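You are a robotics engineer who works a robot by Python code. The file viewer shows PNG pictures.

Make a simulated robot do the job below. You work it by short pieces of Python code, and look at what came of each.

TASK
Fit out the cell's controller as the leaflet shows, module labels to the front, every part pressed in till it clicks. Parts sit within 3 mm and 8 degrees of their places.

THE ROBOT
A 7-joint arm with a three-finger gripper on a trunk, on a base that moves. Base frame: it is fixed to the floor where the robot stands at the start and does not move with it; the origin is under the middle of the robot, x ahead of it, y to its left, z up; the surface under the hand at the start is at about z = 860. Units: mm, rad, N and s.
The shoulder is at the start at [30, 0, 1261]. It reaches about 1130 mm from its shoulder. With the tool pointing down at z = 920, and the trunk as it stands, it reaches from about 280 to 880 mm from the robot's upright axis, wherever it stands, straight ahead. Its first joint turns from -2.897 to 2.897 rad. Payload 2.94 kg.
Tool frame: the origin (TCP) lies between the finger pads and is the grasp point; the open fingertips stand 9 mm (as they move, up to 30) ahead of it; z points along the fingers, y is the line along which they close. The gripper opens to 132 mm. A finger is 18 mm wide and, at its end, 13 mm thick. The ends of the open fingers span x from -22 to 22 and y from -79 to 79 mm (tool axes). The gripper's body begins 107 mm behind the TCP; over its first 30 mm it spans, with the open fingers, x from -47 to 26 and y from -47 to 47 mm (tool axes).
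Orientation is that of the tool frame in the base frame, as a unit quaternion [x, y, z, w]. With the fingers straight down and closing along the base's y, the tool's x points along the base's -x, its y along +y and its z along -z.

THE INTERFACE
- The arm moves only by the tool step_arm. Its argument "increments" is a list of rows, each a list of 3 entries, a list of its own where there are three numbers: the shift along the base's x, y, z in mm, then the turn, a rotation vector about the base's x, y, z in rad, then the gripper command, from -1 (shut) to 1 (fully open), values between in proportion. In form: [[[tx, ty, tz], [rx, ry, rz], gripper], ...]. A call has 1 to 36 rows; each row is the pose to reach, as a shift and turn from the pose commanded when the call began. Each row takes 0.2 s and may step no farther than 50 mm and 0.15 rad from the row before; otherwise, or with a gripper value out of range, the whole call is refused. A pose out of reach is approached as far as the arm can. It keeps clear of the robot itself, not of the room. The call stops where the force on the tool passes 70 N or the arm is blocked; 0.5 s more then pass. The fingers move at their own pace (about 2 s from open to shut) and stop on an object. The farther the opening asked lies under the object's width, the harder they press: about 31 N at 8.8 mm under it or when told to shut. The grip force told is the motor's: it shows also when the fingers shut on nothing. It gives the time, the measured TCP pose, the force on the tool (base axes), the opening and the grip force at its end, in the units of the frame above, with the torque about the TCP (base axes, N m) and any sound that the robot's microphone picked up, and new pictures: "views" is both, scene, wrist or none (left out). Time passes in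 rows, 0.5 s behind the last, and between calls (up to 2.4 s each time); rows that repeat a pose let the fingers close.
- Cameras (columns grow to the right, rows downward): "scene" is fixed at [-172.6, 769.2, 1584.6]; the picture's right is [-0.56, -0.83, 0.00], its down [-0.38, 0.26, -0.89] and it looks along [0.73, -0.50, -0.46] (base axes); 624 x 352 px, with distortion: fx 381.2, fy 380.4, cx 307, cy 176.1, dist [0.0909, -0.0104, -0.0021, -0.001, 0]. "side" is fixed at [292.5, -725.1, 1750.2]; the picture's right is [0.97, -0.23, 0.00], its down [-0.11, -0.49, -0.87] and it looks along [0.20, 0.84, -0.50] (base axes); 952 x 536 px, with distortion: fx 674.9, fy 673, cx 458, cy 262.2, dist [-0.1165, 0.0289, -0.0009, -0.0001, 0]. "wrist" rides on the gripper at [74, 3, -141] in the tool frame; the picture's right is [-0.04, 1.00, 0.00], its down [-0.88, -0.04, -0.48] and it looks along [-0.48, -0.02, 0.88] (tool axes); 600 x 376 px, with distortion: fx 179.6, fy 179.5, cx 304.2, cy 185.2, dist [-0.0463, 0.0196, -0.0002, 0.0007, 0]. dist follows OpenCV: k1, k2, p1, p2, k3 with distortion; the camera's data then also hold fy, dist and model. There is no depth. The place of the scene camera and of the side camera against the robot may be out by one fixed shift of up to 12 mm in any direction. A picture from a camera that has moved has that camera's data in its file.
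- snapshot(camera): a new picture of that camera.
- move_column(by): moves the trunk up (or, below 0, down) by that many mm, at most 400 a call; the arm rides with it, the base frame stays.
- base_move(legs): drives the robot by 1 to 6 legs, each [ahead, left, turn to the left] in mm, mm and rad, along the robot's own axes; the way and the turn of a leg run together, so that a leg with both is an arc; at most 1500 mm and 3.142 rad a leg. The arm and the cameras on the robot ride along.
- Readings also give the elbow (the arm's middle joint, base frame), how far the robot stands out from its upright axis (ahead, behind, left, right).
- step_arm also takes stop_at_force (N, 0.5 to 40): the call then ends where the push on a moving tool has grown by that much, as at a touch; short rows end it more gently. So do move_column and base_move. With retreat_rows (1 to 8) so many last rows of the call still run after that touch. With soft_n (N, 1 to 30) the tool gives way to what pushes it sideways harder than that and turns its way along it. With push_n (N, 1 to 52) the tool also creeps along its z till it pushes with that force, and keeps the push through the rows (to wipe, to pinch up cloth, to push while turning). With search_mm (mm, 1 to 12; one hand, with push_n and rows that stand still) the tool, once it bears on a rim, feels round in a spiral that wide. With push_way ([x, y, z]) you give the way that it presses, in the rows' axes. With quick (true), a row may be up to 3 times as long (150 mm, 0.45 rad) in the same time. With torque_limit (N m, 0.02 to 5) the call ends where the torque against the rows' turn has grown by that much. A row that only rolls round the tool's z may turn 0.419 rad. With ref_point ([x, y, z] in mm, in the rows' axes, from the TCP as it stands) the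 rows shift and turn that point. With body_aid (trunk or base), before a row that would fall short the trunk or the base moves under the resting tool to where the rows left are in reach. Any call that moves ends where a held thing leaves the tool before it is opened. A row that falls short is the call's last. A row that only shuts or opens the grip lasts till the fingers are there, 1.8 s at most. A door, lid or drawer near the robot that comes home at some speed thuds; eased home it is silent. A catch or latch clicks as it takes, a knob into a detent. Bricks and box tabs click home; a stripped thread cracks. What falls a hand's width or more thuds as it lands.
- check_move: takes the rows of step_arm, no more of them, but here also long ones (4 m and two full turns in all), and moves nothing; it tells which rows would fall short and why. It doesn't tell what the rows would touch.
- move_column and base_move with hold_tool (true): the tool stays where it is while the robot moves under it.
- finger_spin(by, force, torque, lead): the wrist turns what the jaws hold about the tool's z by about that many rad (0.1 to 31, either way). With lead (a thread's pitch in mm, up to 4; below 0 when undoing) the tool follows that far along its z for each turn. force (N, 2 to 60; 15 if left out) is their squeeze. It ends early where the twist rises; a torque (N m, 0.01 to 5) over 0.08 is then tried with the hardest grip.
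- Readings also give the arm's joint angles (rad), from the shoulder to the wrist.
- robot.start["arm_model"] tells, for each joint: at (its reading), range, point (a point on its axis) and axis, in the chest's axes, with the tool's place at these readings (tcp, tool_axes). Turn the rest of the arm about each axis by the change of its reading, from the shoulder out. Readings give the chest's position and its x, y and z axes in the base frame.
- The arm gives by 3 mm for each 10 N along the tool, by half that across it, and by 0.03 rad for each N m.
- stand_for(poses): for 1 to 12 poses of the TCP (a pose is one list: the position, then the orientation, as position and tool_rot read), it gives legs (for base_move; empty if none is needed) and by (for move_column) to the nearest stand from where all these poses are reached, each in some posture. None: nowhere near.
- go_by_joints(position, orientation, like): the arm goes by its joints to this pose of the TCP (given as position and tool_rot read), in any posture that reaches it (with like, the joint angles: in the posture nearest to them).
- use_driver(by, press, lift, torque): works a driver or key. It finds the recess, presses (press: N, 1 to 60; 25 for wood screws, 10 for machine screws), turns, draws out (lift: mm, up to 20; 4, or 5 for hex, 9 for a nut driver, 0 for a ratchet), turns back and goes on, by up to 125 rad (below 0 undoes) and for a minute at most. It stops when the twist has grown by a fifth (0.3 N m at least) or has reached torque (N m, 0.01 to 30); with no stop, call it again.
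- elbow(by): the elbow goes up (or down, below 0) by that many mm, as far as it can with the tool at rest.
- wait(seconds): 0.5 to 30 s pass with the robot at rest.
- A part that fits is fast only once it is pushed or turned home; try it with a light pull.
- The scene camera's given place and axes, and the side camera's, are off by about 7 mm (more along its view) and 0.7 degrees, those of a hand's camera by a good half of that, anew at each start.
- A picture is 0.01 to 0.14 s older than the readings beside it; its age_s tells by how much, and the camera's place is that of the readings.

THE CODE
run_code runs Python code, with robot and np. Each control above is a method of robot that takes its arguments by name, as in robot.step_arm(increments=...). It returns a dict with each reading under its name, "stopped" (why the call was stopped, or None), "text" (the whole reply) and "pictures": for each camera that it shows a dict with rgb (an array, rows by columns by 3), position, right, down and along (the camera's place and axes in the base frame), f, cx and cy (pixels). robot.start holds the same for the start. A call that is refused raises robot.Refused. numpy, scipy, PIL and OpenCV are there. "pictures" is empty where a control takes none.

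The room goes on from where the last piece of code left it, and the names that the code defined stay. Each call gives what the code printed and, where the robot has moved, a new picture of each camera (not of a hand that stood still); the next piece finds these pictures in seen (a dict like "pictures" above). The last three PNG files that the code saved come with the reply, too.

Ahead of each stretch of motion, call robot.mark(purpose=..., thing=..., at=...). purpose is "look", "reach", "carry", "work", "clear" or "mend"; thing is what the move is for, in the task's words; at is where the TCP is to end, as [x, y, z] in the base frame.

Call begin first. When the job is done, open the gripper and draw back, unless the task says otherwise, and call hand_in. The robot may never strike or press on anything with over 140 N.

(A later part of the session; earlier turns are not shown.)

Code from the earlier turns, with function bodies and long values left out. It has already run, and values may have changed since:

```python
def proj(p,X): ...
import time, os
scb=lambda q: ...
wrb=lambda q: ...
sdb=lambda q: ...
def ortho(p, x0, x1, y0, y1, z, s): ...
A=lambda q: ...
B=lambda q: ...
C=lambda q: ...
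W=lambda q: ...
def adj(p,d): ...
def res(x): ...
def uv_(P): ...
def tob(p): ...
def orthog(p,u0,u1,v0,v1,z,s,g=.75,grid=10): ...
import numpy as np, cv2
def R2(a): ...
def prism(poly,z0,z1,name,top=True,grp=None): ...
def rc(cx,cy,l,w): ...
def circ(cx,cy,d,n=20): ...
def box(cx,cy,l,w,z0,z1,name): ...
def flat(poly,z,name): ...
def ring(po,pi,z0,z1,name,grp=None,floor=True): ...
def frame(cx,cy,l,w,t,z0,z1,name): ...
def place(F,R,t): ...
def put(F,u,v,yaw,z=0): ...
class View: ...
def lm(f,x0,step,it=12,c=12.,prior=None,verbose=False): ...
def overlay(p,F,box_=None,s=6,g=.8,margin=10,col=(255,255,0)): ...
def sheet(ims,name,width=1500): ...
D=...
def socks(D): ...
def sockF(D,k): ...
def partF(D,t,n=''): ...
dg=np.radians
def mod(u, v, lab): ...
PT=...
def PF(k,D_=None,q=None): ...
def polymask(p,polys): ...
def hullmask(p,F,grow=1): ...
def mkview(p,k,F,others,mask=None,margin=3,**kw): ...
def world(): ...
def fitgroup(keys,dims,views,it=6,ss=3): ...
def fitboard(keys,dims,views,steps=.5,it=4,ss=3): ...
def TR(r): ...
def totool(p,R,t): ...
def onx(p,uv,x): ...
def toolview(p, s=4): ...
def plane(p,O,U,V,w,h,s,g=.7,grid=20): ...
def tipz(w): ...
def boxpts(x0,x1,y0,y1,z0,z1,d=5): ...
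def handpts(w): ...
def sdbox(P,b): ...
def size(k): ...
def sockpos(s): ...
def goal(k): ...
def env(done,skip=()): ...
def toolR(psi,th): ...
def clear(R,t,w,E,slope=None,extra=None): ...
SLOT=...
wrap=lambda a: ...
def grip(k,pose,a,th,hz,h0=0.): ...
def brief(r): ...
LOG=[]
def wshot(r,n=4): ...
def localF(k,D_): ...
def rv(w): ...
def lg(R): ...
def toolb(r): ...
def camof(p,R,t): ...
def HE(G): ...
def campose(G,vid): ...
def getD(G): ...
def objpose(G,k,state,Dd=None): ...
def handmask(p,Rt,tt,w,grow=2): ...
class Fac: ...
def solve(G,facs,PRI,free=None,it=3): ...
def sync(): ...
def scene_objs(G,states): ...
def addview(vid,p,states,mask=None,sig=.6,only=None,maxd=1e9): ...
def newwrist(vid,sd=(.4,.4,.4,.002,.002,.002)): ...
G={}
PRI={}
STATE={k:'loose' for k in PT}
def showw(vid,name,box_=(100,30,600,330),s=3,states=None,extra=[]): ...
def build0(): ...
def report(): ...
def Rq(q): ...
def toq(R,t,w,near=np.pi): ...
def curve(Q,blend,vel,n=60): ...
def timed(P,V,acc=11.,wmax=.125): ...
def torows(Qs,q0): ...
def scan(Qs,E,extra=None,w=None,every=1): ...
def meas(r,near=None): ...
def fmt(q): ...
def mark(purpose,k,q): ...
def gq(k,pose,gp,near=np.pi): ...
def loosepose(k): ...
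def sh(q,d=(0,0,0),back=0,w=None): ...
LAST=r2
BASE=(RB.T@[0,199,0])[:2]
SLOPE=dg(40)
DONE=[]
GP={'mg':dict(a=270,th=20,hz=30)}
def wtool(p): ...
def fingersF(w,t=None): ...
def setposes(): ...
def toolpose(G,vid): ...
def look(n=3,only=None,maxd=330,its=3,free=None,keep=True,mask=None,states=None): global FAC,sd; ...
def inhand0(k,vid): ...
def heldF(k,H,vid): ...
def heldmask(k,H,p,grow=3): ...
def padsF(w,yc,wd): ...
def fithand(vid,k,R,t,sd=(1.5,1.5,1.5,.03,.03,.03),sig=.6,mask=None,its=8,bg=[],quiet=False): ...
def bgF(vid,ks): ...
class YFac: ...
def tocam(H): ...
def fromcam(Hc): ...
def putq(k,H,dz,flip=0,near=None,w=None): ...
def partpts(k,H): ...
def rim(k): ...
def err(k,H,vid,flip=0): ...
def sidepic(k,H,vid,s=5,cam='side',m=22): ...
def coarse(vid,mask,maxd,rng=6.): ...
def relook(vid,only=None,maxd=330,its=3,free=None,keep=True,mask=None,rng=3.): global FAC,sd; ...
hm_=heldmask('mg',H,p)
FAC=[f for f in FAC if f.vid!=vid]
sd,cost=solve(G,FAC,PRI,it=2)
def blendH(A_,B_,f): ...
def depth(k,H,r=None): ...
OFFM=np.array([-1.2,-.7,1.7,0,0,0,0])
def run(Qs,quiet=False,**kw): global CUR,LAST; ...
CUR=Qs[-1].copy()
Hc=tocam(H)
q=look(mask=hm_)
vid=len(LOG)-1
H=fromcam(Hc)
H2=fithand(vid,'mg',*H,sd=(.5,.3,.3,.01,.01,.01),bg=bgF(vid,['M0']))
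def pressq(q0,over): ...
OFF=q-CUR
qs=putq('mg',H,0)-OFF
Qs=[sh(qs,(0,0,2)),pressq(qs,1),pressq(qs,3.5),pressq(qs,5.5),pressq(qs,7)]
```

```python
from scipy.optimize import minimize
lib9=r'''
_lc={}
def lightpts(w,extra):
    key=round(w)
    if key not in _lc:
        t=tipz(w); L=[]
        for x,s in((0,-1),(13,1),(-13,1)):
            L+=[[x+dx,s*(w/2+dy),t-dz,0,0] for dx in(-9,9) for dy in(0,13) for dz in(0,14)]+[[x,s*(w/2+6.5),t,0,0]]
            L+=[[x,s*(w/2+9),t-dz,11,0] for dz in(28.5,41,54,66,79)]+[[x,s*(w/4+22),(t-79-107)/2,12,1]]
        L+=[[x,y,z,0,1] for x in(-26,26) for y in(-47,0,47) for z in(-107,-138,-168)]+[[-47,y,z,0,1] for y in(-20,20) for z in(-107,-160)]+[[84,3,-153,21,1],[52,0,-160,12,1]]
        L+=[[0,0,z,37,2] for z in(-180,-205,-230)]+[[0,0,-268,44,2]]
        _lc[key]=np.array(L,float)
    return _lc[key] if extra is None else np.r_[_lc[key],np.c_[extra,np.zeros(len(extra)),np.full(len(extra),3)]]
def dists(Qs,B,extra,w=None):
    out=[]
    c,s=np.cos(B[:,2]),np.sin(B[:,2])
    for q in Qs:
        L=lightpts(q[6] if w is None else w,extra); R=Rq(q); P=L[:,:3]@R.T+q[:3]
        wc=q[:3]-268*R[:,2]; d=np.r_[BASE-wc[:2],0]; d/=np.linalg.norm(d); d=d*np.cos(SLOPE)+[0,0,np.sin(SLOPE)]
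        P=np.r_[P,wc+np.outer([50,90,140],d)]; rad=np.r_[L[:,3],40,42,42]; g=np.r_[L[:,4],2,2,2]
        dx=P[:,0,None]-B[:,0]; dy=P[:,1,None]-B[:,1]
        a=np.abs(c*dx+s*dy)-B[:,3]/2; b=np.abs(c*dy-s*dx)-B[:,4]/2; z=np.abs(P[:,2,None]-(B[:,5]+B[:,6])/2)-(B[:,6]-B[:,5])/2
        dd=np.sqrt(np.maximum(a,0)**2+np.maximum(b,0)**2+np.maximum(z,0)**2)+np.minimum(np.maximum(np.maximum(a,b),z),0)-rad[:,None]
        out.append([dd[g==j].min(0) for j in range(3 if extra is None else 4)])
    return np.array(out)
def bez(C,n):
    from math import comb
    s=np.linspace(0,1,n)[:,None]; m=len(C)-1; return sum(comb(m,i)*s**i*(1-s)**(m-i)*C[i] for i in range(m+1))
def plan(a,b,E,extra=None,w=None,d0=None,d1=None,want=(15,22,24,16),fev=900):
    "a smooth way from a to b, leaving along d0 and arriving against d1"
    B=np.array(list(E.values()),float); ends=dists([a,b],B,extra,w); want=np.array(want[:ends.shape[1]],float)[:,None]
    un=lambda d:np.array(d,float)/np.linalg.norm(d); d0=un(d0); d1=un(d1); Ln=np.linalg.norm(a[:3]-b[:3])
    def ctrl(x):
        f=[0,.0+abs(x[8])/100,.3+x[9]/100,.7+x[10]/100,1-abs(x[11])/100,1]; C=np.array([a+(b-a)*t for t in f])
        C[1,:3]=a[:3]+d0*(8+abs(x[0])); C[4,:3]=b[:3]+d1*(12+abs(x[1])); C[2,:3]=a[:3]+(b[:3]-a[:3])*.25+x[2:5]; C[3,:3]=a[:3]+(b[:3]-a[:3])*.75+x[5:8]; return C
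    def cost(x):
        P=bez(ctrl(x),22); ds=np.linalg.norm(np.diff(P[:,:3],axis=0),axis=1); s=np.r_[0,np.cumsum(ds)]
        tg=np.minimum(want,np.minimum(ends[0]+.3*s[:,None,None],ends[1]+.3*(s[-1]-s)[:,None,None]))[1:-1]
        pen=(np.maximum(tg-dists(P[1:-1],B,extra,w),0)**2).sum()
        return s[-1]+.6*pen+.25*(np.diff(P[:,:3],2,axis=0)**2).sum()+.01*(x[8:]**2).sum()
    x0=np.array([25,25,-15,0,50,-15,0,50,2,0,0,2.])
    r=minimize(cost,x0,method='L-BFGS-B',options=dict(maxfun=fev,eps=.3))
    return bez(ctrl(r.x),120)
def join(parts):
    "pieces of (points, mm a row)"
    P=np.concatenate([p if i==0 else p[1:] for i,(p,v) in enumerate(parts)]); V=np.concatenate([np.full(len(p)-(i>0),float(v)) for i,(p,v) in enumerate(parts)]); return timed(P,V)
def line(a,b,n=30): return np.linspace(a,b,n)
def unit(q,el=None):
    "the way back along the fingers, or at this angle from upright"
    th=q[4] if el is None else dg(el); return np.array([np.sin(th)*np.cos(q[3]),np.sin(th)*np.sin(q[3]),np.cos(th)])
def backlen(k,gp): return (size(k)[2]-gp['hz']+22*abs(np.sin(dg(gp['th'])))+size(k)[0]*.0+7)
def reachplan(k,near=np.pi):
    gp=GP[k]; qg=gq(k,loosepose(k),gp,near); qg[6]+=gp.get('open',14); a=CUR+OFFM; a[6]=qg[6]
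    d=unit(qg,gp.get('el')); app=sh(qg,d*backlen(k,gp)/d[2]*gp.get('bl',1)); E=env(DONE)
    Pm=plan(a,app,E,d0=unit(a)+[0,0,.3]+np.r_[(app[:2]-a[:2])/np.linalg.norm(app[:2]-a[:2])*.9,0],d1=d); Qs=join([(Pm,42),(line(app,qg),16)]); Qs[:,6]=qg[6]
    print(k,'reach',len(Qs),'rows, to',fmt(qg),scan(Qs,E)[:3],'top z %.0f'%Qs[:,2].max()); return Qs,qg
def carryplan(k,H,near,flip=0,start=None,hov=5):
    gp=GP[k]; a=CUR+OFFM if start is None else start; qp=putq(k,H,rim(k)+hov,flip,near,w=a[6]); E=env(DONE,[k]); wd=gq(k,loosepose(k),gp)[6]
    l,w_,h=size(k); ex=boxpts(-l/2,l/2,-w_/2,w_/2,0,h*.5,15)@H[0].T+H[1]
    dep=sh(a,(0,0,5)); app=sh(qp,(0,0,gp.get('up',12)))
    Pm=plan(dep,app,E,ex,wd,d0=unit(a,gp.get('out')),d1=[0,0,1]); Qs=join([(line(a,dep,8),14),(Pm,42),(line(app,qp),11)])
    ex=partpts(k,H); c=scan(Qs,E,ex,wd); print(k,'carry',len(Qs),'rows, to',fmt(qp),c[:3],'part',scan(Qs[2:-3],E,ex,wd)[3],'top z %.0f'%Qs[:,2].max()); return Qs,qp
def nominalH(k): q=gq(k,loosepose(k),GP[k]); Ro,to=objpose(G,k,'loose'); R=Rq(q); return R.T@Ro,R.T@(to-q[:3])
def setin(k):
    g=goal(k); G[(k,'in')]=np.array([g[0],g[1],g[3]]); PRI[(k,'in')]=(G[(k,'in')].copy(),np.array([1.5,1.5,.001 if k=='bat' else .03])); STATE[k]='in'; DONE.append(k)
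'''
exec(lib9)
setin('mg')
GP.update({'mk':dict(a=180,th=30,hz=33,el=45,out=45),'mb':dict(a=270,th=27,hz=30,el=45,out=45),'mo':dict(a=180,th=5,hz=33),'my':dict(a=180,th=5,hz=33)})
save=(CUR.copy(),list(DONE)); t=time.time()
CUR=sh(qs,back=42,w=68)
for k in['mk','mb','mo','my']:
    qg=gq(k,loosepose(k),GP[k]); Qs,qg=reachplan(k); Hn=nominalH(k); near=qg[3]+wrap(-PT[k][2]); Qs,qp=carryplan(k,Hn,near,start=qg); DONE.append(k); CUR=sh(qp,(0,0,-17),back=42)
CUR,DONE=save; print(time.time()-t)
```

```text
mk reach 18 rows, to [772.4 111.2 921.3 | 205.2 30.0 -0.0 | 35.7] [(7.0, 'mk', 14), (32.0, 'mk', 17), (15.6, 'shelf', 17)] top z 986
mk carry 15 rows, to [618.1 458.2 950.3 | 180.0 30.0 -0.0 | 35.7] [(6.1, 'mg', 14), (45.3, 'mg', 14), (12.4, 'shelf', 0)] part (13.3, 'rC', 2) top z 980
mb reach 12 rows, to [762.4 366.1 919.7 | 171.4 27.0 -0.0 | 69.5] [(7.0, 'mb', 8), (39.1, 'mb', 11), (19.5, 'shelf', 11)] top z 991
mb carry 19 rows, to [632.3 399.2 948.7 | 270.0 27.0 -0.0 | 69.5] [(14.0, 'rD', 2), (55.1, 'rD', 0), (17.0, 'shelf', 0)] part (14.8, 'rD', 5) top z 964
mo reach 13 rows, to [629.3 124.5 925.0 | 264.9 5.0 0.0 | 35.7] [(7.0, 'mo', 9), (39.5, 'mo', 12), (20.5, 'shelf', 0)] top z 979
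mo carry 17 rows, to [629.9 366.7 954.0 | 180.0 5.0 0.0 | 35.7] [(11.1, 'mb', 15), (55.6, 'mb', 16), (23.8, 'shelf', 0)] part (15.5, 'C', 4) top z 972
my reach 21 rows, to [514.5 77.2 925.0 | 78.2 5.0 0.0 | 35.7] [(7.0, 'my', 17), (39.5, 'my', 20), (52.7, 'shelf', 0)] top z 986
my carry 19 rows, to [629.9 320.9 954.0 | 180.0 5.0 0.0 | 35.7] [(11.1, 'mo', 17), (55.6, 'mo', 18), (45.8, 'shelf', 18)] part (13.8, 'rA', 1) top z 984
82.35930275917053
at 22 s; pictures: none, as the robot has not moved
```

```python
GP['mk']['th']=35; GP['mb']['th']=31
def letgo(k,qs,gap=12):
    gp=GP[k]; wd=gq(k,loosepose(k),gp)[6]; a=sh(CUR,w=wd+gap); d=unit(a,gp.get('up_el')); b=sh(a,d*backlen(k,gp)/d[2])
    Qs=np.r_[a[None],timed(line(a,b),np.full(30,22.))]; c=scan(Qs+OFFM,env(DONE)); assert c[0][0]>1 and c[1][0]>8 and c[2][0]>8,c
    mark('clear',k,b); return run(Qs)
def reach(k,near=np.pi,lim=(3,12,12)):
    Qs,qg=reachplan(k,near); c=scan(Qs,env(DONE)); assert all(c[i][0]>=lim[i] for i in range(3)),c
    ck=robot.check_move(increments=torows(Qs-OFFM,CUR))['text']; assert ck.startswith('every row'),ck
    mark('reach',k,qg); r=run(Qs-OFFM); print('   joints',r['joint angles'],'trunk',r['trunk travel left (down, up)'])
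    q=look(free=[(k,'loose')]); qg=gq(k,loosepose(k),GP[k],q[3]); d=q-qg; print('   off the grip: tool axes',np.round(Rq(qg).T@d[:3],2),'turn',np.round(np.degrees(d[3:6]),2)); return qg
letgo('mg',qs)
qg=reach('mk'); showw(len(LOG)-1,'a.png',(220,100,400,260),5);
```

```text
t 24.8 aim [632.8 479.2 979.2 | 269.8 20.2 0.3 | 67.5] at [632.6 480.9 979.4 | 269.7 20.0 0.1 | 66.6] F [-1.  -0.  -0.2] M [ 0.02 -0.    0.03] grip 0.2 
mk reach 18 rows, to [770.5 110.4 920.0 | 205.2 35.0 -0.0 | 35.7] [(7.0, 'mk', 14), (31.6, 'mk', 17), (24.0, 'shelf', 3)] top z 995
t 29.0 aim [771.7 111.1 918.3 | 205.2 35.0 -0.0 | 35.7] at [770.0 110.4 920.4 | 205.4 34.7 0.2 | 35.9] F [ 0.6  0.3 -0.5] M [ 0.02 -0.02  0.  ] grip 0.1 
   joints [0.066, 0.274, 0.483, 1.552, 0.864, 0.497, -1.401] trunk [-106.0, 434.0]
view 9 coarse [0.7 0.7] mk:0.67 mb:0.52 p5:0.38 rB:0.38 rC:0.33 fy:0.75 fp:0.72 fb:0.50 fr:0.64 bat:0.81 C:0.41 e [0.17 0.28 0.04] [ 0.4 -0.9  0.1] 
  hand [770.2 111.4 920.9 | 205.4 34.7 0.2 | 35.9] off the aim [-1.44  0.32  2.6 ] [ 0.22 -0.27  0.2 ]
   off the grip: tool axes [-1.09  1.12 -0.88] turn [ 0.19 -0.27  0.2 ]
at 29 s; pictures: scene, wrist, side, a.png
```

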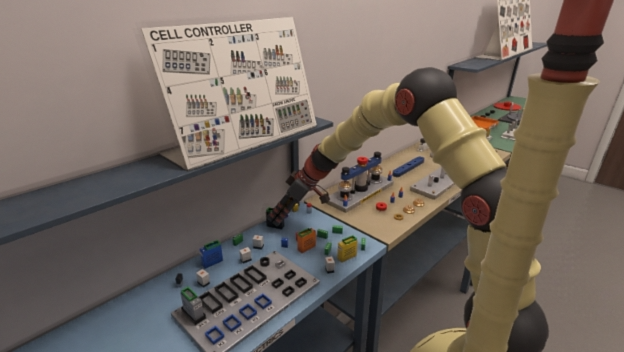

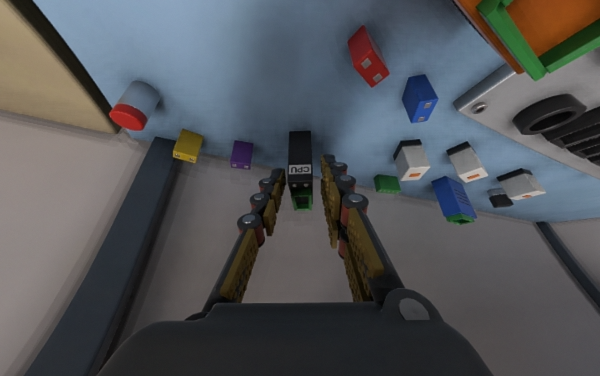

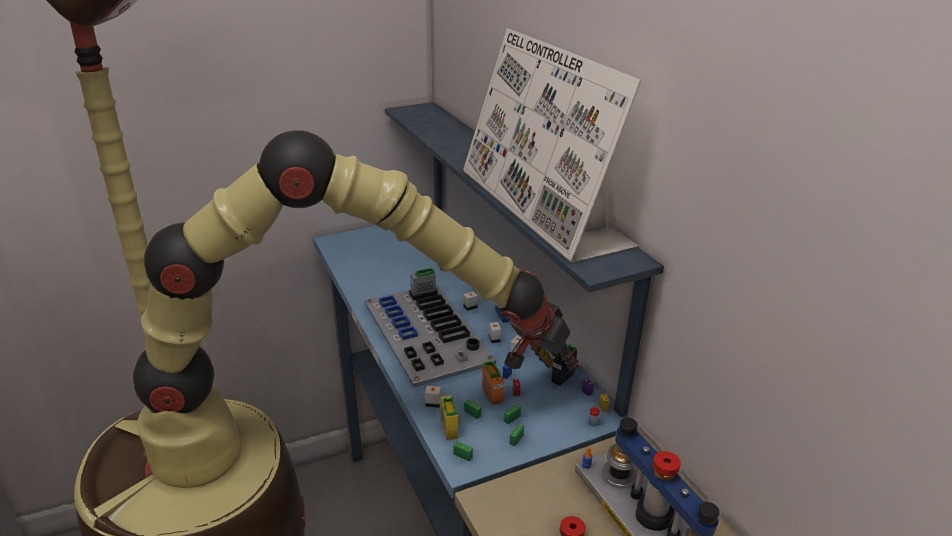

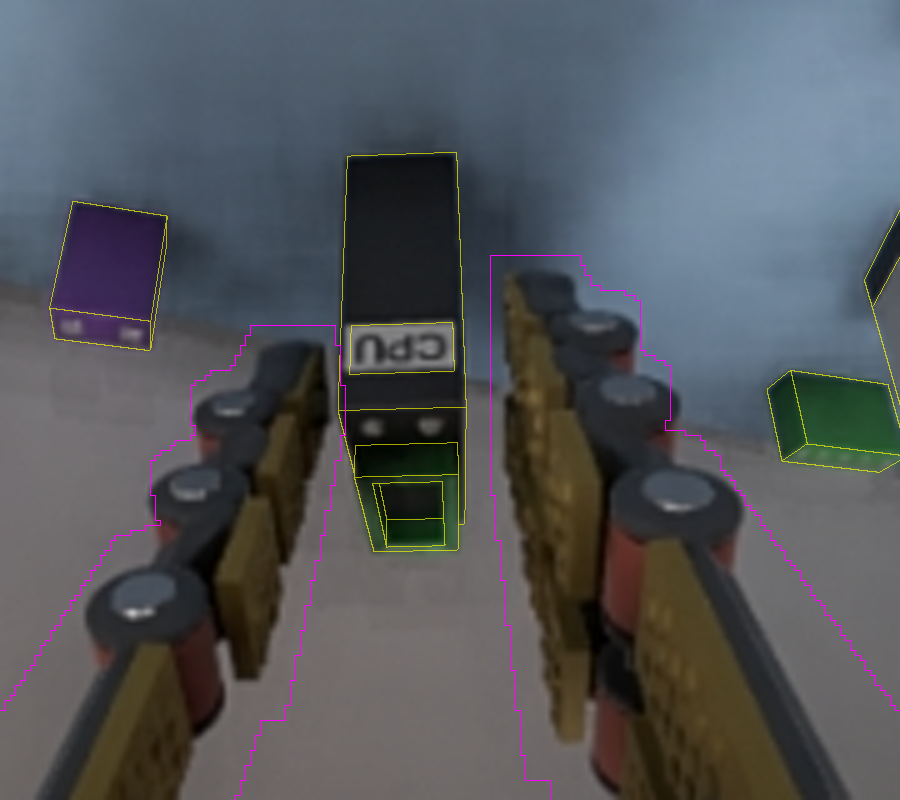

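```python
lib10=r'''
def grasp(k):
    global H,Hc,sd
    vid=len(LOG)-1; q=LOG[vid]['q']; qg=gq(k,loosepose(k),GP[k],q[3]); d=qg-q; R=Rq(qg); dt=R.T@d[:3]; wd=qg[6]
    rows=[]; c=CUR.copy()
    if abs(dt[1])>.6 or abs(d[3])>dg(1.2) or abs(dt[0])>GP[k].get('tolx',2) or abs(d[2])>GP[k].get('tolz',2): c[:3]+=d[:3]; c[3]+=d[3]; rows.append(c)
    r=run(rows+[sh(c,w=max(0,wd-12))]); assert abs(r['gripper_width']-wd)<3 and r['grasp_force']>20,'grip'
    Ro,to=objpose(G,k,'loose'); Hn=nominalH(k); STATE[k]=None
    look(mask=heldmask(k,Hn,LOG[vid]['p'],5),its=2); vid=len(LOG)-1
    H0=inhand0(k,vid); h=size(k)[2]; yc=(H0[1]+H0[0]@[0,0,h*.6])[1]; H0=(H0[0],H0[1]-[0,yc,0]); along=abs(H0[0][1,0])>.7
    H=fithand(vid,k,*H0,sd=(.7,.3,.25,.01,.02,.03) if along else (.3,.7,.25,.02,.01,.03)); Hc=tocam(H)
def carry(k,near,flip=0,lim=(1.5,10,10)):
    global H,Hc
    Qs,qp=carryplan(k,H,near,flip); c=scan(Qs,env(DONE,[k]),w=LAST['gripper_width']); assert all(c[i][0]>=lim[i] for i in range(3)),c
    ck=robot.check_move(increments=torows(Qs-OFFM,CUR))['text']; assert ck.startswith('every row'),ck
    mark('carry',k,putq(k,H,0,flip,near)); r=run(Qs-OFFM); print('   joints',r['joint angles']); GP[k]['flip']=flip
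    assert not r['stopped']; return check(k)
def check(k,pic=True):
    global H,Hc
    flip=GP[k].get('flip',0); look(mask=heldmask(k,H,LOG[-1]['p'],3)); vid=len(LOG)-1; H=fromcam(Hc); s=SLOT[k]
    H=fithand(vid,k,*H,sd=(.3,.3,.25,.015,.015,.015),bg=bgF(vid,[s if s[0]!='H' else [m for m in SLOT if SLOT[m]=='M'+s[1]][0]])); Hc=tocam(H)
    e=err(k,H,vid,flip)
    if pic:
        c=proj(camof(LOG[vid]['p'],*HE(G)),H[1]).astype(int); sheet([showw(vid,None,(c[0]-60,c[1]-55,c[0]+60,c[1]+60),6,extra=heldF(k,H,vid))],'a.png')
    return e
'''
exec(lib10)
grasp('mk'); carry('mk',np.pi);
```

```text
t 30.1 aim [771.8 109.9 916.9 | 205.0 35.0 -0.0 | 9.6] at [769.3 109.7 919.3 | 205.1 34.7 0.3 | 22.3] F [ 0.3  0.  -0.2] M [-0.05  0.02  0.  ] grip 30.8 
view 10 coarse [1.5 0.8] mb:0.51 p5:0.38 rB:0.39 rC:0.35 fy:0.72 fp:0.66 fb:0.46 fr:0.63 bat:0.77 C:0.41 e [0.92 0.72 0.18] [ 0.9 -0.8 -0.3] 
  hand [769.8 109.7 919.6 | 205.1 34.8 0.1 | 22.3] off the aim [-2.   -0.2   2.66] [ 0.09 -0.19  0.14]
in hand: moved [ 0.12 -0.01 -0.03] [ 0.02 -0.35 -0.57] sd [0.12 0.06 0.09] [0.16 0.14 0.17] rms 9.9 middle in tool [-2.83 -0.01 25.59]
mk carry 15 rows, to [615.5 458.0 948.8 | 180.5 34.5 0.2 | 9.6] [(6.4, 'mg', 14), (45.4, 'mg', 14), (36.4, 'shelf', 0)] part (13.4, 'rC', 2) top z 977
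t 33.6 aim [616.7 458.7 947.1 | 180.5 34.5 0.2 | 9.6] at [614.2 457.8 950.9 | 180.7 34.3 0.2 | 22.3] F [-0.9 -0.4 -0.4] M [-0.   -0.02  0.01] grip 31.3 
   joints [-0.775, -0.028, 0.586, 1.785, -0.88, 0.412, 1.328]
view 11 coarse [ 2.3 -1.5] mg:0.74 M2:0.46 M3:0.43 M4:0.37 K0:0.65 K1:0.62 K2:0.56 K3:0.51 F0:0.35 F1:0.30 F2:0.49 U:0.62 C:0.39 e [ 0.99 -1.07  0.2 ] [ 0.3 -1.6  1.7] 
  hand [614.9 456.0 950.7 | 180.7 34.5 0.1 | 22.3] off the aim [-1.79 -2.76  3.58] [ 0.28  0.03 -0.1 ]
in hand: moved [-0.36  0.12  0.  ] [0.29 0.27 0.29] sd [0.12 0.06 0.08] [0.15 0.15 0.18] rms 11.1 middle in tool [-2.49  0.41 26.81]
foot off its place [-0.   -1.68 19.03] turn [0.35 0.23 0.65]
at 34 s; pictures: scene, wrist, side, a.png
```

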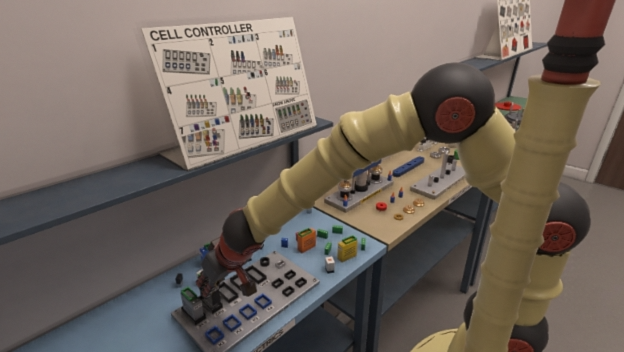

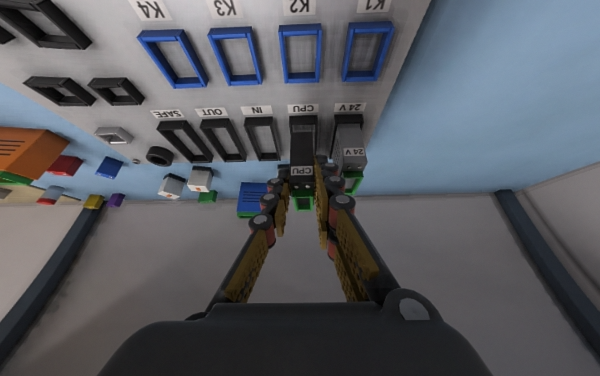

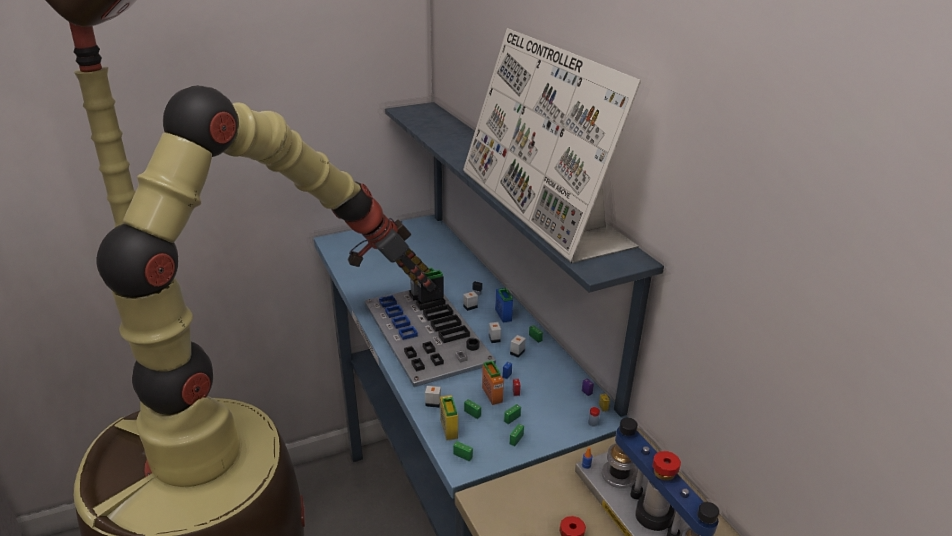

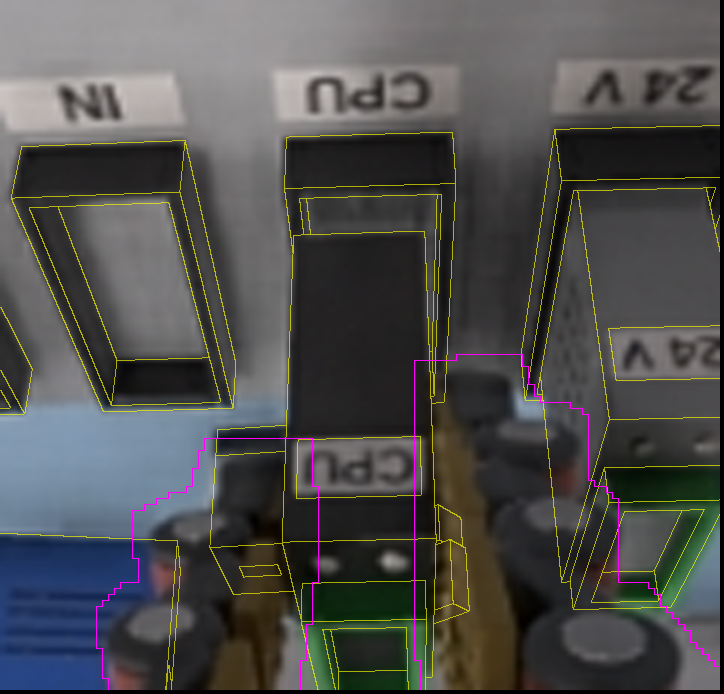

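```python
lib11=r'''
def newwrist(vid,sd=None):
    G[('e',vid)]=np.zeros(6); PRI[('e',vid)]=(np.zeros(6),np.array((.8,.8,.6,.0025,.0025,.0025)))
def height(k):
    "height of the part's foot over its seat, from the readings and the last picture"
    L_=LOG[-1]; Rt,tt=toolb(LAST); return (Rt@H[1]+tt+G[('e',len(LOG)-1)][:3]-goal(k)[:3])
def lower(k,to,bias=(0,0),lift=0):
    global QS
    flip=GP[k].get('flip',0); OFF=LOG[-1]['q']-CUR; OFF[6]=0; QS=putq(k,H,0,flip)-OFF+np.r_[bias,0,0,0,0,0]; z0=CUR[2]-QS[2]
    zs=[max(rim(k)+2.5,z0-2) if not lift else z0+lift]
    while zs[-1]>to+.01: zs.append(max(to,zs[-1]-(2.5 if zs[-1]>rim(k)-1 else 3.5)))
    r=run([sh(QS,(0,0,z)) for z in zs]); e=height(k); print('   foot',np.round(e,2)); return e[2]<rim(k)-2.5
def press(k,over=7):
    mark('work',k,QS); z0=CUR[2]-QS[2]; zs=np.linspace(z0,-over,max(2,int(np.ceil((z0+over)/3.2))+1))[1:]
    r=run([sh(QS,(0,0,z)) if z>0 else sh(QS,(0,0,z))*.5+pressq(QS,-z)*.5 for z in zs]); e=height(k); print('   foot',np.round(e,2)); return 'heard' in r['text'],e[2]
def pull(k,up=2.5):
    z0=height(k)[2]; r=run([sh(QS,(0,0,-1)),sh(QS,(0,0,up))]); e=height(k); print('   foot',np.round(e,2)); return r['wrist_force'][2]<-1.8 and e[2]-z0<1.2
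def seat(k,to=4,over=7):
    assert lower(k,to),'not entered'
    heard,z=press(k,over); assert (heard or 'heard' in HEARD) and abs(z)<1.3,'not home'
    assert pull(k),'loose'
    setin(k)
'''
exec(lib11); HEARD=''
for i in range(1,len(LOG)): PRI[('e',i)]=(np.zeros(6),np.array((.8,.8,.6,.0025,.0025,.0025)))
seat('mk')
```

```text
t 35.1 aim [616.5 460.9 932.0 | 180.1 34.7 0.6 | 9.6] at [613.3 460.9 936.8 | 180.1 34.7 0.7 | 22.3] F [-2.4 -0.9  4.9] M [-0.02 -0.02  0.  ] grip 30.2 
   foot [-0.39  1.42  5.4 ]
t 36.2 aim [617.4 460.9 921.0 | 180.1 34.7 0.6 | 9.6] at [613.5 460.2 932.6 | 180.0 35.0 0.8 | 22.3] F [-4.7 -2.6 15.5] M [-0.05  0.03 -0.08] grip 30.7 ['heard: snap']
   foot [0.13 0.52 1.28]
t 36.9 aim [616.5 460.9 930.5 | 180.1 34.7 0.6 | 9.6] at [613.6 460.0 932.7 | 179.9 34.8 0.5 | 22.3] F [-2.6 -0.3 -0.9] M [ 0.02 -0.17 -0.04] grip 30.9 
   foot [0.01 0.67 1.32]
Traceback (most recent call last):
  File "code40", line 27, in <module>
    seat('mk')
    ~~~~^^^^^^
AssertionError: loose
at 37 s; pictures: scene, wrist, side
```

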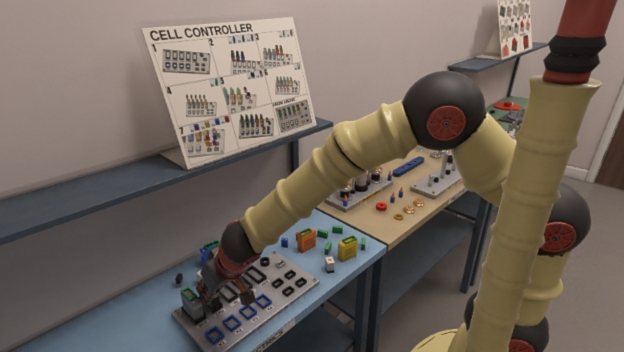

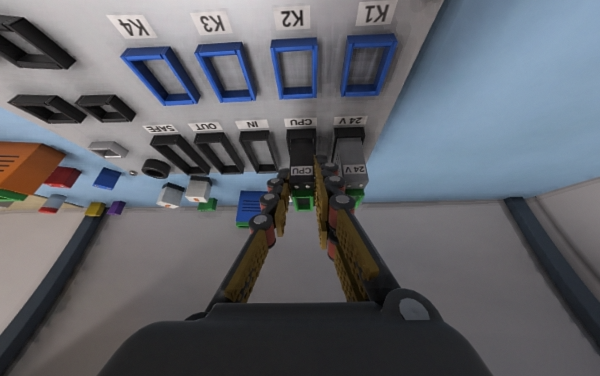

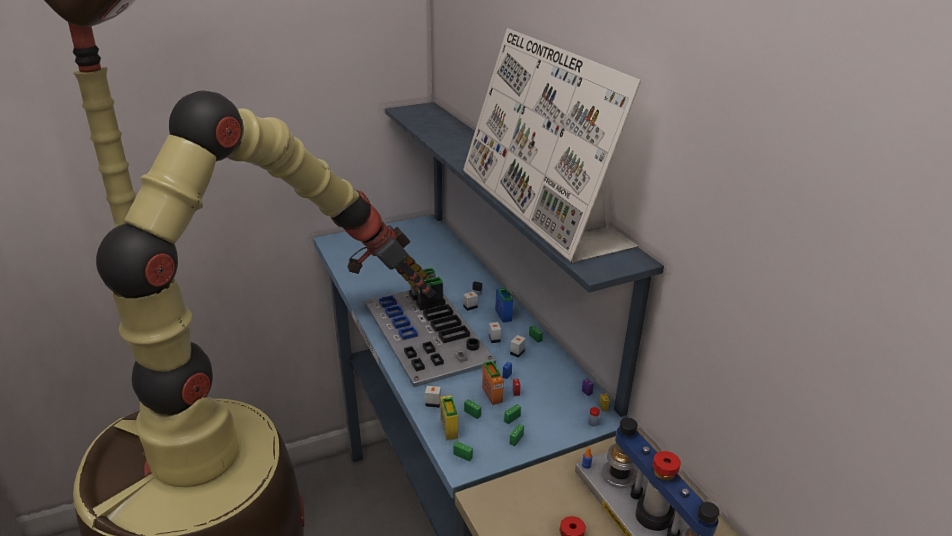

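```python
check('mk',pic=False)
r=run([sh(CUR,(0,0,2.2))]); print(height('mk'))
```

```text
view 12 coarse [ 0.  -2.3] mg:0.80 M2:0.47 M3:0.42 M4:0.37 K0:0.64 K1:0.60 K2:0.57 K3:0.53 F0:0.38 F1:0.29 F2:0.43 U:0.54 C:0.37 e [ 0.25 -2.23 -0.06] [0.6 0.5 0. ] 
  hand [614.8 458.8 932.4 | 179.9 34.8 0.5 | 22.3] off the aim [-1.68 -2.11  1.92] [-0.13  0.12 -0.09]
in hand: moved [-0.54  0.24  0.  ] [0.18 0.71 0.19] sd [0.14 0.07 0.09] [0.19 0.18 0.18] rms 10.8 middle in tool [-2.3   0.24 26.4 ]
foot off its place [-0.9   0.51  0.75] turn [ 0.19  0.61 -0.21]
t 37.2 aim [616.5 460.9 932.7 | 180.1 34.7 0.6 | 9.6] at [613.9 460.0 932.9 | 180.0 34.4 0.5 | 22.3] F [-2.  -0.6 -7.7] M [ 0.06  0.14 -0.01] grip 31.1 
[-1.911 -0.515  1.034]
at 37 s; pictures: scene, wrist, side
```

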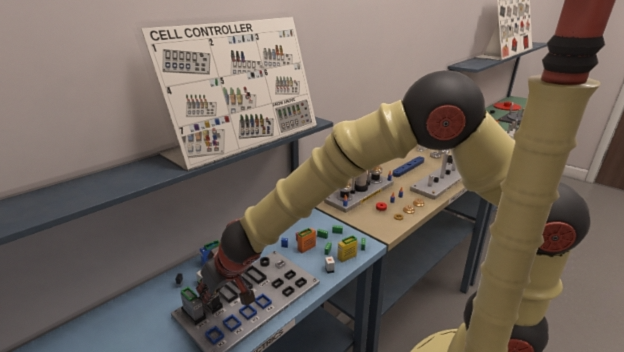

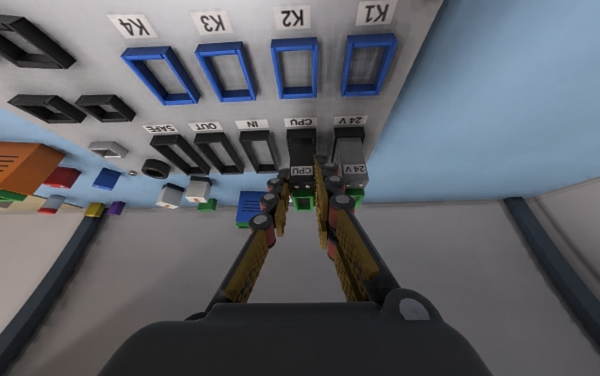

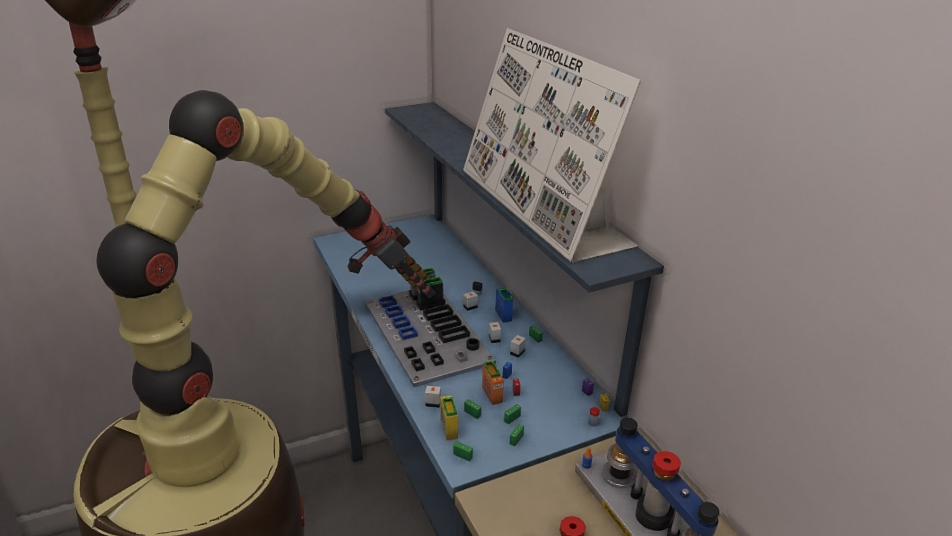

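```python
setin('mk')
_lin=Fac.lin
def lin2(s,G):
    _lin(s,G); px=s.t0[2]/s.raw['f']; L=20 if s.k[0] in'mM' else 11; st=np.r_[[.3*px]*3,[.3*px/L]*3,[.45*px]*len(s.dims)]
    g=np.r_[s.R0.T@s.t0,0,0,0,s.d0]/st; g/=np.linalg.norm(g); Ay=s.A*st; s.A=(Ay-np.outer(Ay@g,g))/st
Fac.lin=lin2
def relin():
    global sd
    for f in FAC:
        if isinstance(f,Fac): f.lin(G)
    sd,cost=solve(G,FAC,PRI,it=2); sync(); return cost
t=time.time()
for q in('pitch','fdu','fdv'): PRI[q]=(PRI[q][0],np.array([.3]))
for it in range(3): print(round(relin()),D['pitch'],D['zt'],G['he'],round(time.time()-t))
report()
```

```text
1497 45.921263699423484 860.3928158945802 [ 5.01   2.688  2.044 -0.    -0.006 -0.01 ] 22
1507 45.923339959254626 860.4109196868802 [ 4.969  2.701  2.016 -0.    -0.006 -0.01 ] 42
1510 45.92382481846437 860.4242003224059 [ 4.945  2.713  1.991 -0.    -0.006 -0.01 ] 65
scene [-6.82  3.22  4.23] [3.  3.9 6.1] sd [1.3  1.24 1.66]
side [ 2.42 -7.06 -1.21] [-2.6  6.1  4.4] sd [1.58 1.24 1.57]
he [4.94 2.71 1.99] [ -0.3  -6.1 -10.1] sd [0.52 0.27 1.02]
('e', 0) [-0.3  -0.03 -0.05] [-0.1 -0.2 -1.4] sd [0.61 0.47 0.37]
('e', 1) [0.03 0.14 0.25] [ 1.9 -1.   0.3] sd [0.52 0.41 0.36]
('e', 2) [0.14 0.63 0.52] [2.1 0.7 0.7] sd [0.46 0.3  0.24]
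('e', 3) [0.19 0.07 0.17] [ 0.7 -0.6 -0.7] sd [0.35 0.36 0.23]
('e', 4) [-0.15 -0.13 -0.39] [-1.6  2.4 -0.6] sd [0.34 0.36 0.21]
('e', 5) [ 0.15  0.15 -0.38] [-0.1  2.1 -1.7] sd [0.34 0.36 0.22]
('e', 6) [-0.38  0.39  0.13] [ 2.  -1.7  0.4] sd [0.39 0.41 0.22]
('e', 7) [-0.48 -0.59  0.22] [ 1.4 -1.2 -0.4] sd [0.39 0.41 0.21]
('e', 8) [-0.45 -0.2   0.43] [ 1.2 -1.7  0.3] sd [0.39 0.41 0.21]
('e', 9) [-0.68 -0.46 -0.44] [ 0.5 -0.1  0.2] sd [0.38 0.33 0.22]
('e', 10) [ 0.68  0.33 -0.33] [ 1.3 -0.1  0.4] sd [0.38 0.33 0.22]
('e', 11) [0.92 0.41 0.26] [0.7 0.5 1.5] sd [0.43 0.35 0.23]
('e', 12) [-0.02 -1.14 -0.38] [-0.1  1.3 -0.4] sd [0.44 0.36 0.23]
{'bu': 588, 'bv': 373.5, 'byaw': 0.0, 'zb': 872.53, 'zt': 860.42, 'pitch': 45.92, 'mu': 44.53, 'mv': 131.79, 'ml': 62.52, 'mw': 28.55, 'mt': 2.41, 'mh': 12.11, 'ru': -45.18, 'rv': 131.81, 'rl': 34.75, 'rw': 27.84, 'rt': 3.11, 'rh': 9.39, 'fu': -23.26, 'fv': -72.97, 'fdu': 41.91, 'fdv': 44.99, 'fl': 18.64, 'fw': 26.6, 'ft': 2.71, 'fh': 9.8, 'uu': 26.86, 'uv': -128.02, 'ul': 16.02, 'uw': 25.66, 'ut': 2.65, 'uh': 9.41, 'cu': 65.81, 'cv': -103.18, 'cd': 27.72, 'ct': 4.73, 'ch': 13.0, 'Ml': 55.56, 'Mw': 21.75, 'Mh': 57.49, 'Hl': 40.96, 'Hw': 18.92, 'Ht': 3.11, 'Hh': 6.39, 'Ho': 6.4, 'Pl': 33.58, 'Pw': 11.59, 'Ph': 23.41, 'Rl': 27.63, 'Rw': 20.37, 'Rh': 35.2, 'Rb': 8.18, 'Fl': 19.45, 'Fw': 11.64, 'Fh': 27.27, 'Bd': 17.57, 'Bh': 32.78, 'Bc': 7.09, 'Ul': 21.19, 'Uw': 8.98, 'Uh': 31.67, 'Ub': 11.98, 'Ucl': 16.48, 'Ucw': 13.6} 0.035652562866862046
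at 37 s; pictures: none, as the robot has not moved
```

```python
def pull(k,up=2.8):
    z0=height(k)[2]; r=run([sh(QS,(0,0,z0-1)),sh(QS,(0,0,z0+up))]); e=height(k); print('   foot',np.round(e,2)); return r['wrist_force'][2]<-1.8 and e[2]-z0<1.2
def letgo(k,gap=12):
    gp=GP[k]; wd=gq(k,loosepose(k),gp)[6]; a=sh(CUR,(0,0,-2.2),w=wd+gap); d=unit(a,gp.get('up_el')); b=sh(a,d*backlen(k,gp)/d[2])
    Qs=np.r_[[sh(a,w=CUR[6]),a],timed(line(a,b),np.full(30,22.))]; c=scan(Qs[1:]+OFFM,env(DONE)); print('   clear',c[:3]); assert c[0][0]>.5 and c[1][0]>8 and c[2][0]>8,c
    mark('clear',k,b); return run(Qs)
OFFM=np.array([-1.3,-.7,2.0,0,0,0,0])
letgo('mk',7)
qg=reach('mb'); showw(len(LOG)-1,'a.png',(220,100,400,260),4);
```

```text
clear [(1.3, 'mg', 0), (32.0, 'mg', 0), (99, '', 0)]
t 39.6 aim [581.5 460.9 981.0 | 180.1 34.7 0.6 | 28.7] at [580.8 460.0 983.3 | 180.2 34.3 0.6 | 29.2] F [ 0.9 -0.2 -0.4] M [ 0.05 -0.03  0.  ] grip 0.1 
mb reach 12 rows, to [761.2 366.7 915.5 | 171.8 31.0 -0.0 | 69.6] [(7.0, 'mb', 9), (39.2, 'mb', 11), (39.7, 'shelf', 11)] top z 987
t 42.4 aim [762.5 367.4 913.5 | 171.8 31.0 -0.0 | 69.6] at [760.2 365.7 916.0 | 171.7 30.6 0.3 | 69.0] F [-0.4  0.1 -0.2] M [-0.02  0.   -0.01] grip 0.2 
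   joints [-0.522, 0.284, 0.473, 1.529, -0.6, 0.435, 0.977] trunk [-106.0, 434.0]
view 13 coarse [ 0.  -0.7] mb:0.67 p5:0.42 rB:0.56 rC:0.44 rD:0.50 fb:0.52 usb:0.49 C:0.42 e [ 0.05 -0.16  0.32] [2.2 0.3 0.9] 
  hand [760.2 366.0 916.4 | 171.7 30.6 0.1 | 69.0] off the aim [-2.21 -1.45  2.93] [-0.13 -0.36  0.11]
   off the grip: tool axes [ 0.35 -0.93 -1.33] turn [-0.25 -0.36  0.11]
at 42 s; pictures: scene, wrist, side, a.png
```

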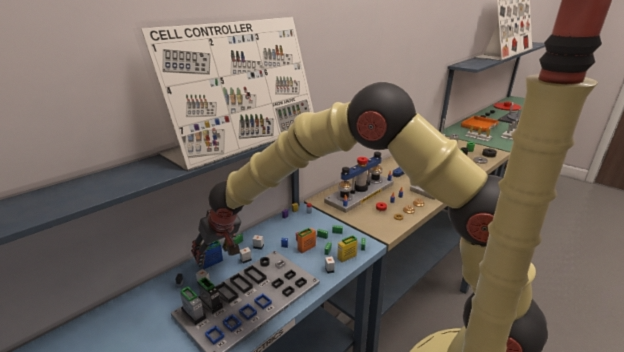

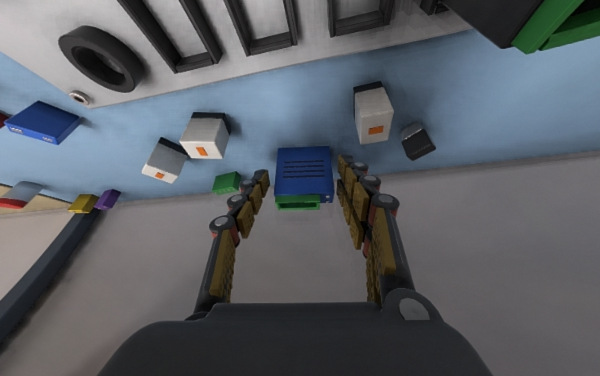

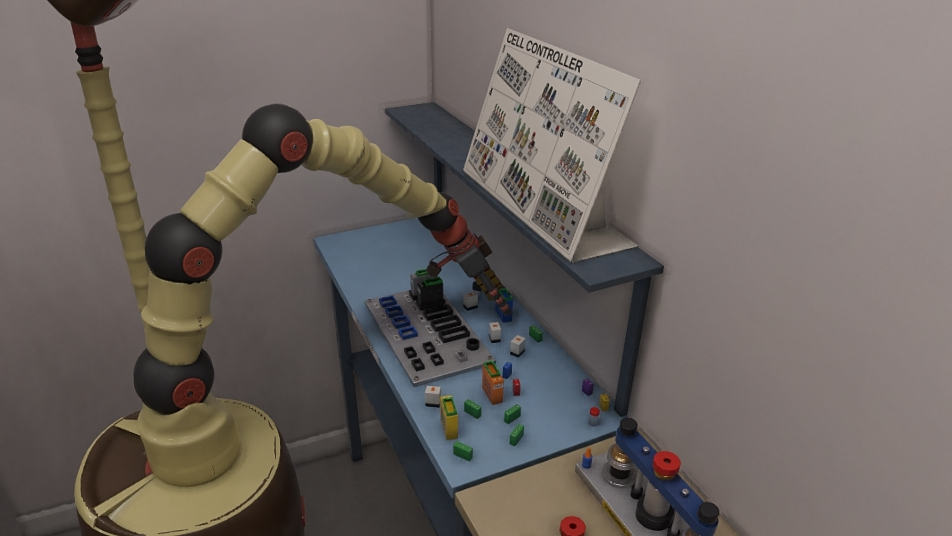

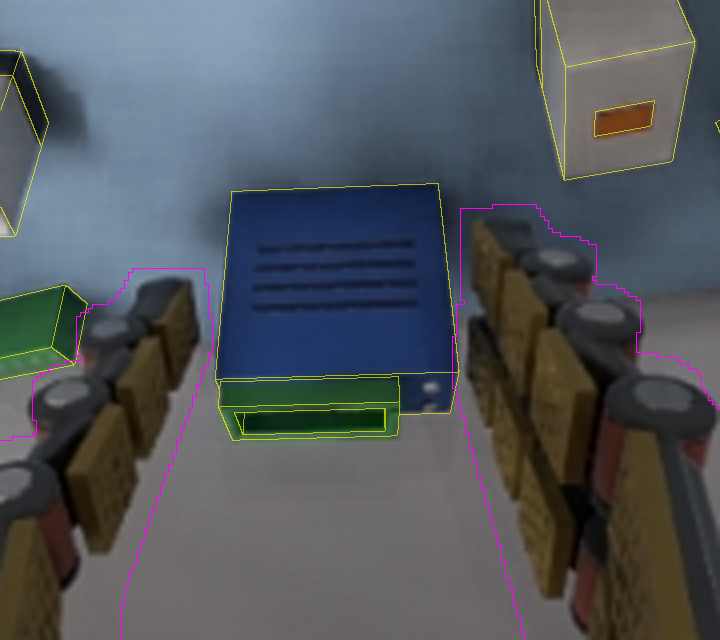

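```python
grasp('mb'); carry('mb',dg(270));
```

```text
t 43.4 aim [763.6 368.2 912.5 | 172.1 31.0 -0.0 | 43.6] at [761.2 367.8 914.9 | 172.4 30.6 0.2 | 55.4] F [0.1 0.6 0.3] M [-0.04  0.01 -0.04] grip 29.7 
view 14 coarse [0. 0.] p5:0.46 rB:0.52 rC:0.38 rD:0.50 fb:0.46 usb:0.56 C:0.47 e [ 0.24 -0.26 -0.28] [ 1.2  0.7 -0.8] 
  hand [761.7 367.5 914.8 | 172.3 30.6 0.2 | 55.4] off the aim [-1.88 -0.68  2.27] [ 0.23 -0.41  0.18]
in hand: moved [-0.01  0.44 -0.07] [-1.28 -0.08 -0.06] sd [0.07 0.14 0.09] [0.17 0.18 0.37] rms 6.5 middle in tool [-4.9   0.01 21.68]
mb carry 19 rows, to [632.6 397.9 943.7 | 270.4 31.9 0.1 | 43.6] [(14.1, 'rD', 2), (50.4, 'rD', 0), (19.0, 'shelf', 16)] part (14.7, 'rD', 5) top z 959
t 47.6 aim [633.9 398.6 941.7 | 270.4 31.9 0.1 | 43.6] at [633.7 398.2 943.7 | 270.3 31.7 -0.2 | 55.4] F [-0.4  0.2  0. ] M [ 0.02 -0.03  0.01] grip 30.6 
   joints [-0.3, 0.176, 0.546, 1.525, 0.698, 0.953, -1.895]
view 15 coarse [0. 0.] rD:0.33 usb:0.30 M2:0.62 M3:0.71 M4:0.74 K1:0.39 K2:0.50 K3:0.60 F0:0.53 F2:0.40 e [-0.21 -0.12  0.58] [ 2.3 -1.  -1.3] 
  hand [633.4 397.8 944.4 | 270.3 31.8 -0.1 | 55.4] off the aim [-0.54 -0.71  2.68] [-0.15 -0.09 -0.17]
in hand: moved [ 0.05 -0.22 -0.39] [-0.42 -0.07  0.81] sd [0.06 0.12 0.08] [0.19 0.14 0.29] rms 9.0 middle in tool [-4.47 -0.02 21.87]
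foot off its place [ 0.69 -0.64 17.47] turn [-0.49  0.06  0.74]
at 48 s; pictures: scene, wrist, side, a.png
```

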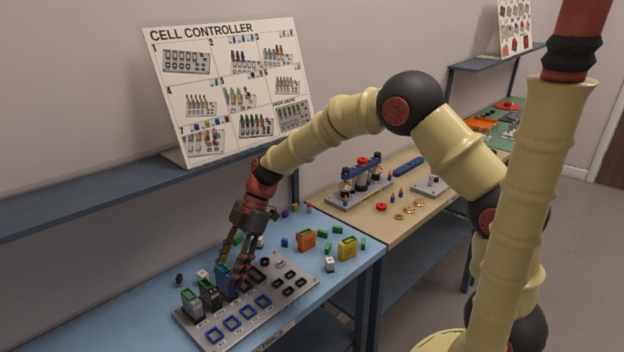

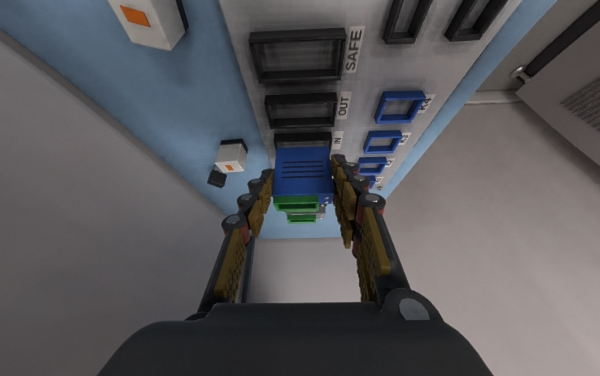

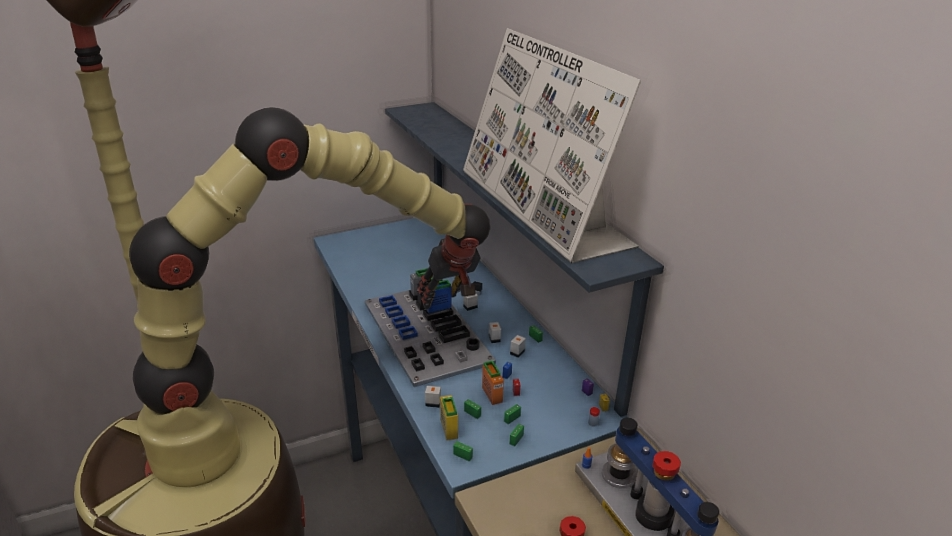

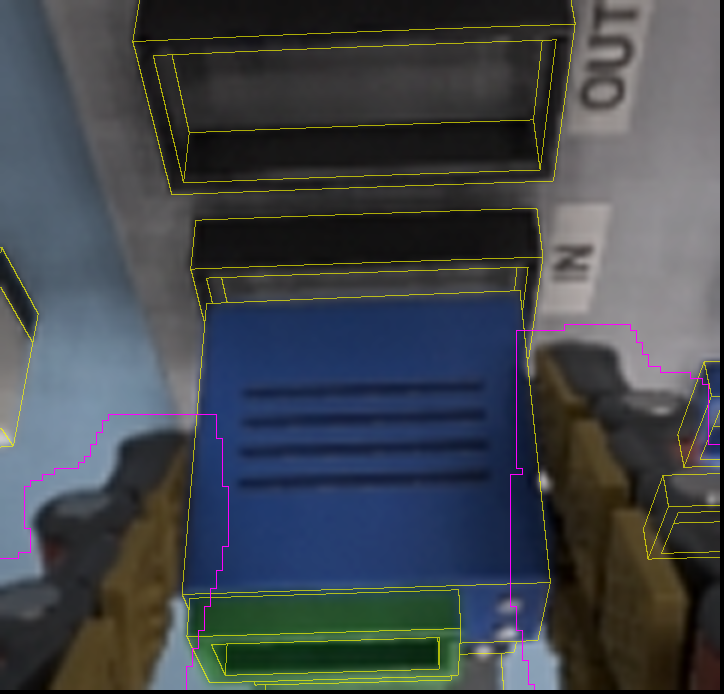

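```python
H0=inhand0('mb',14); H0=(H0[0],H0[1]-[0,(H0[1]+H0[0]@[0,0,38])[1],0]); vid=len(LOG)-1
err('mb',H0,vid)
H=fithand(vid,'mb',*H0,sd=(.3,.3,.1,.001,.003,.01),bg=bgF(vid,['M2'])); Hc=tocam(H); err('mb',H,vid)
seat('mb')
```

```text
foot off its place [ 0.56  0.28 17.93] turn [ 1.2   0.22 -0.01]
in hand: moved [-0.    0.11  0.03] [-0.09 -0.14  0.48] sd [0.06 0.11 0.06] [0.05 0.11 0.27] rms 9.3 middle in tool [-4.64  0.   21.4 ]
foot off its place [ 0.66  0.33 17.96] turn [1.11 0.08 0.46]
t 48.9 aim [633.1 399.3 928.0 | 270.0 30.8 0.2 | 43.6] at [632.1 399.5 932.1 | 269.9 30.9 0.2 | 55.4] F [-0.4  2.4  5.5] M [0.17 0.03 0.02] grip 31.2 
   foot [-0.42  0.97  6.01]
t 49.9 aim [633.1 400.2 917.0 | 270.0 30.8 0.2 | 43.6] at [631.4 397.7 925.7 | 270.0 31.0 0.3 | 55.4] F [-3.8 -0.1 16.2] M [0.1  0.13 0.01] grip 31.1 ['heard: snap']
   foot [-1.14 -0.66 -0.35]
t 50.5 aim [633.1 399.3 926.5 | 270.0 30.8 0.2 | 43.6] at [631.4 398.0 925.8 | 270.0 30.9 0.3 | 55.4] F [ 0.3  1.7 -4.8] M [ 0.06 -0.06 -0.01] grip 30.7 
   foot [-1.1  -0.52 -0.29]
at 51 s; pictures: scene, wrist, side
```

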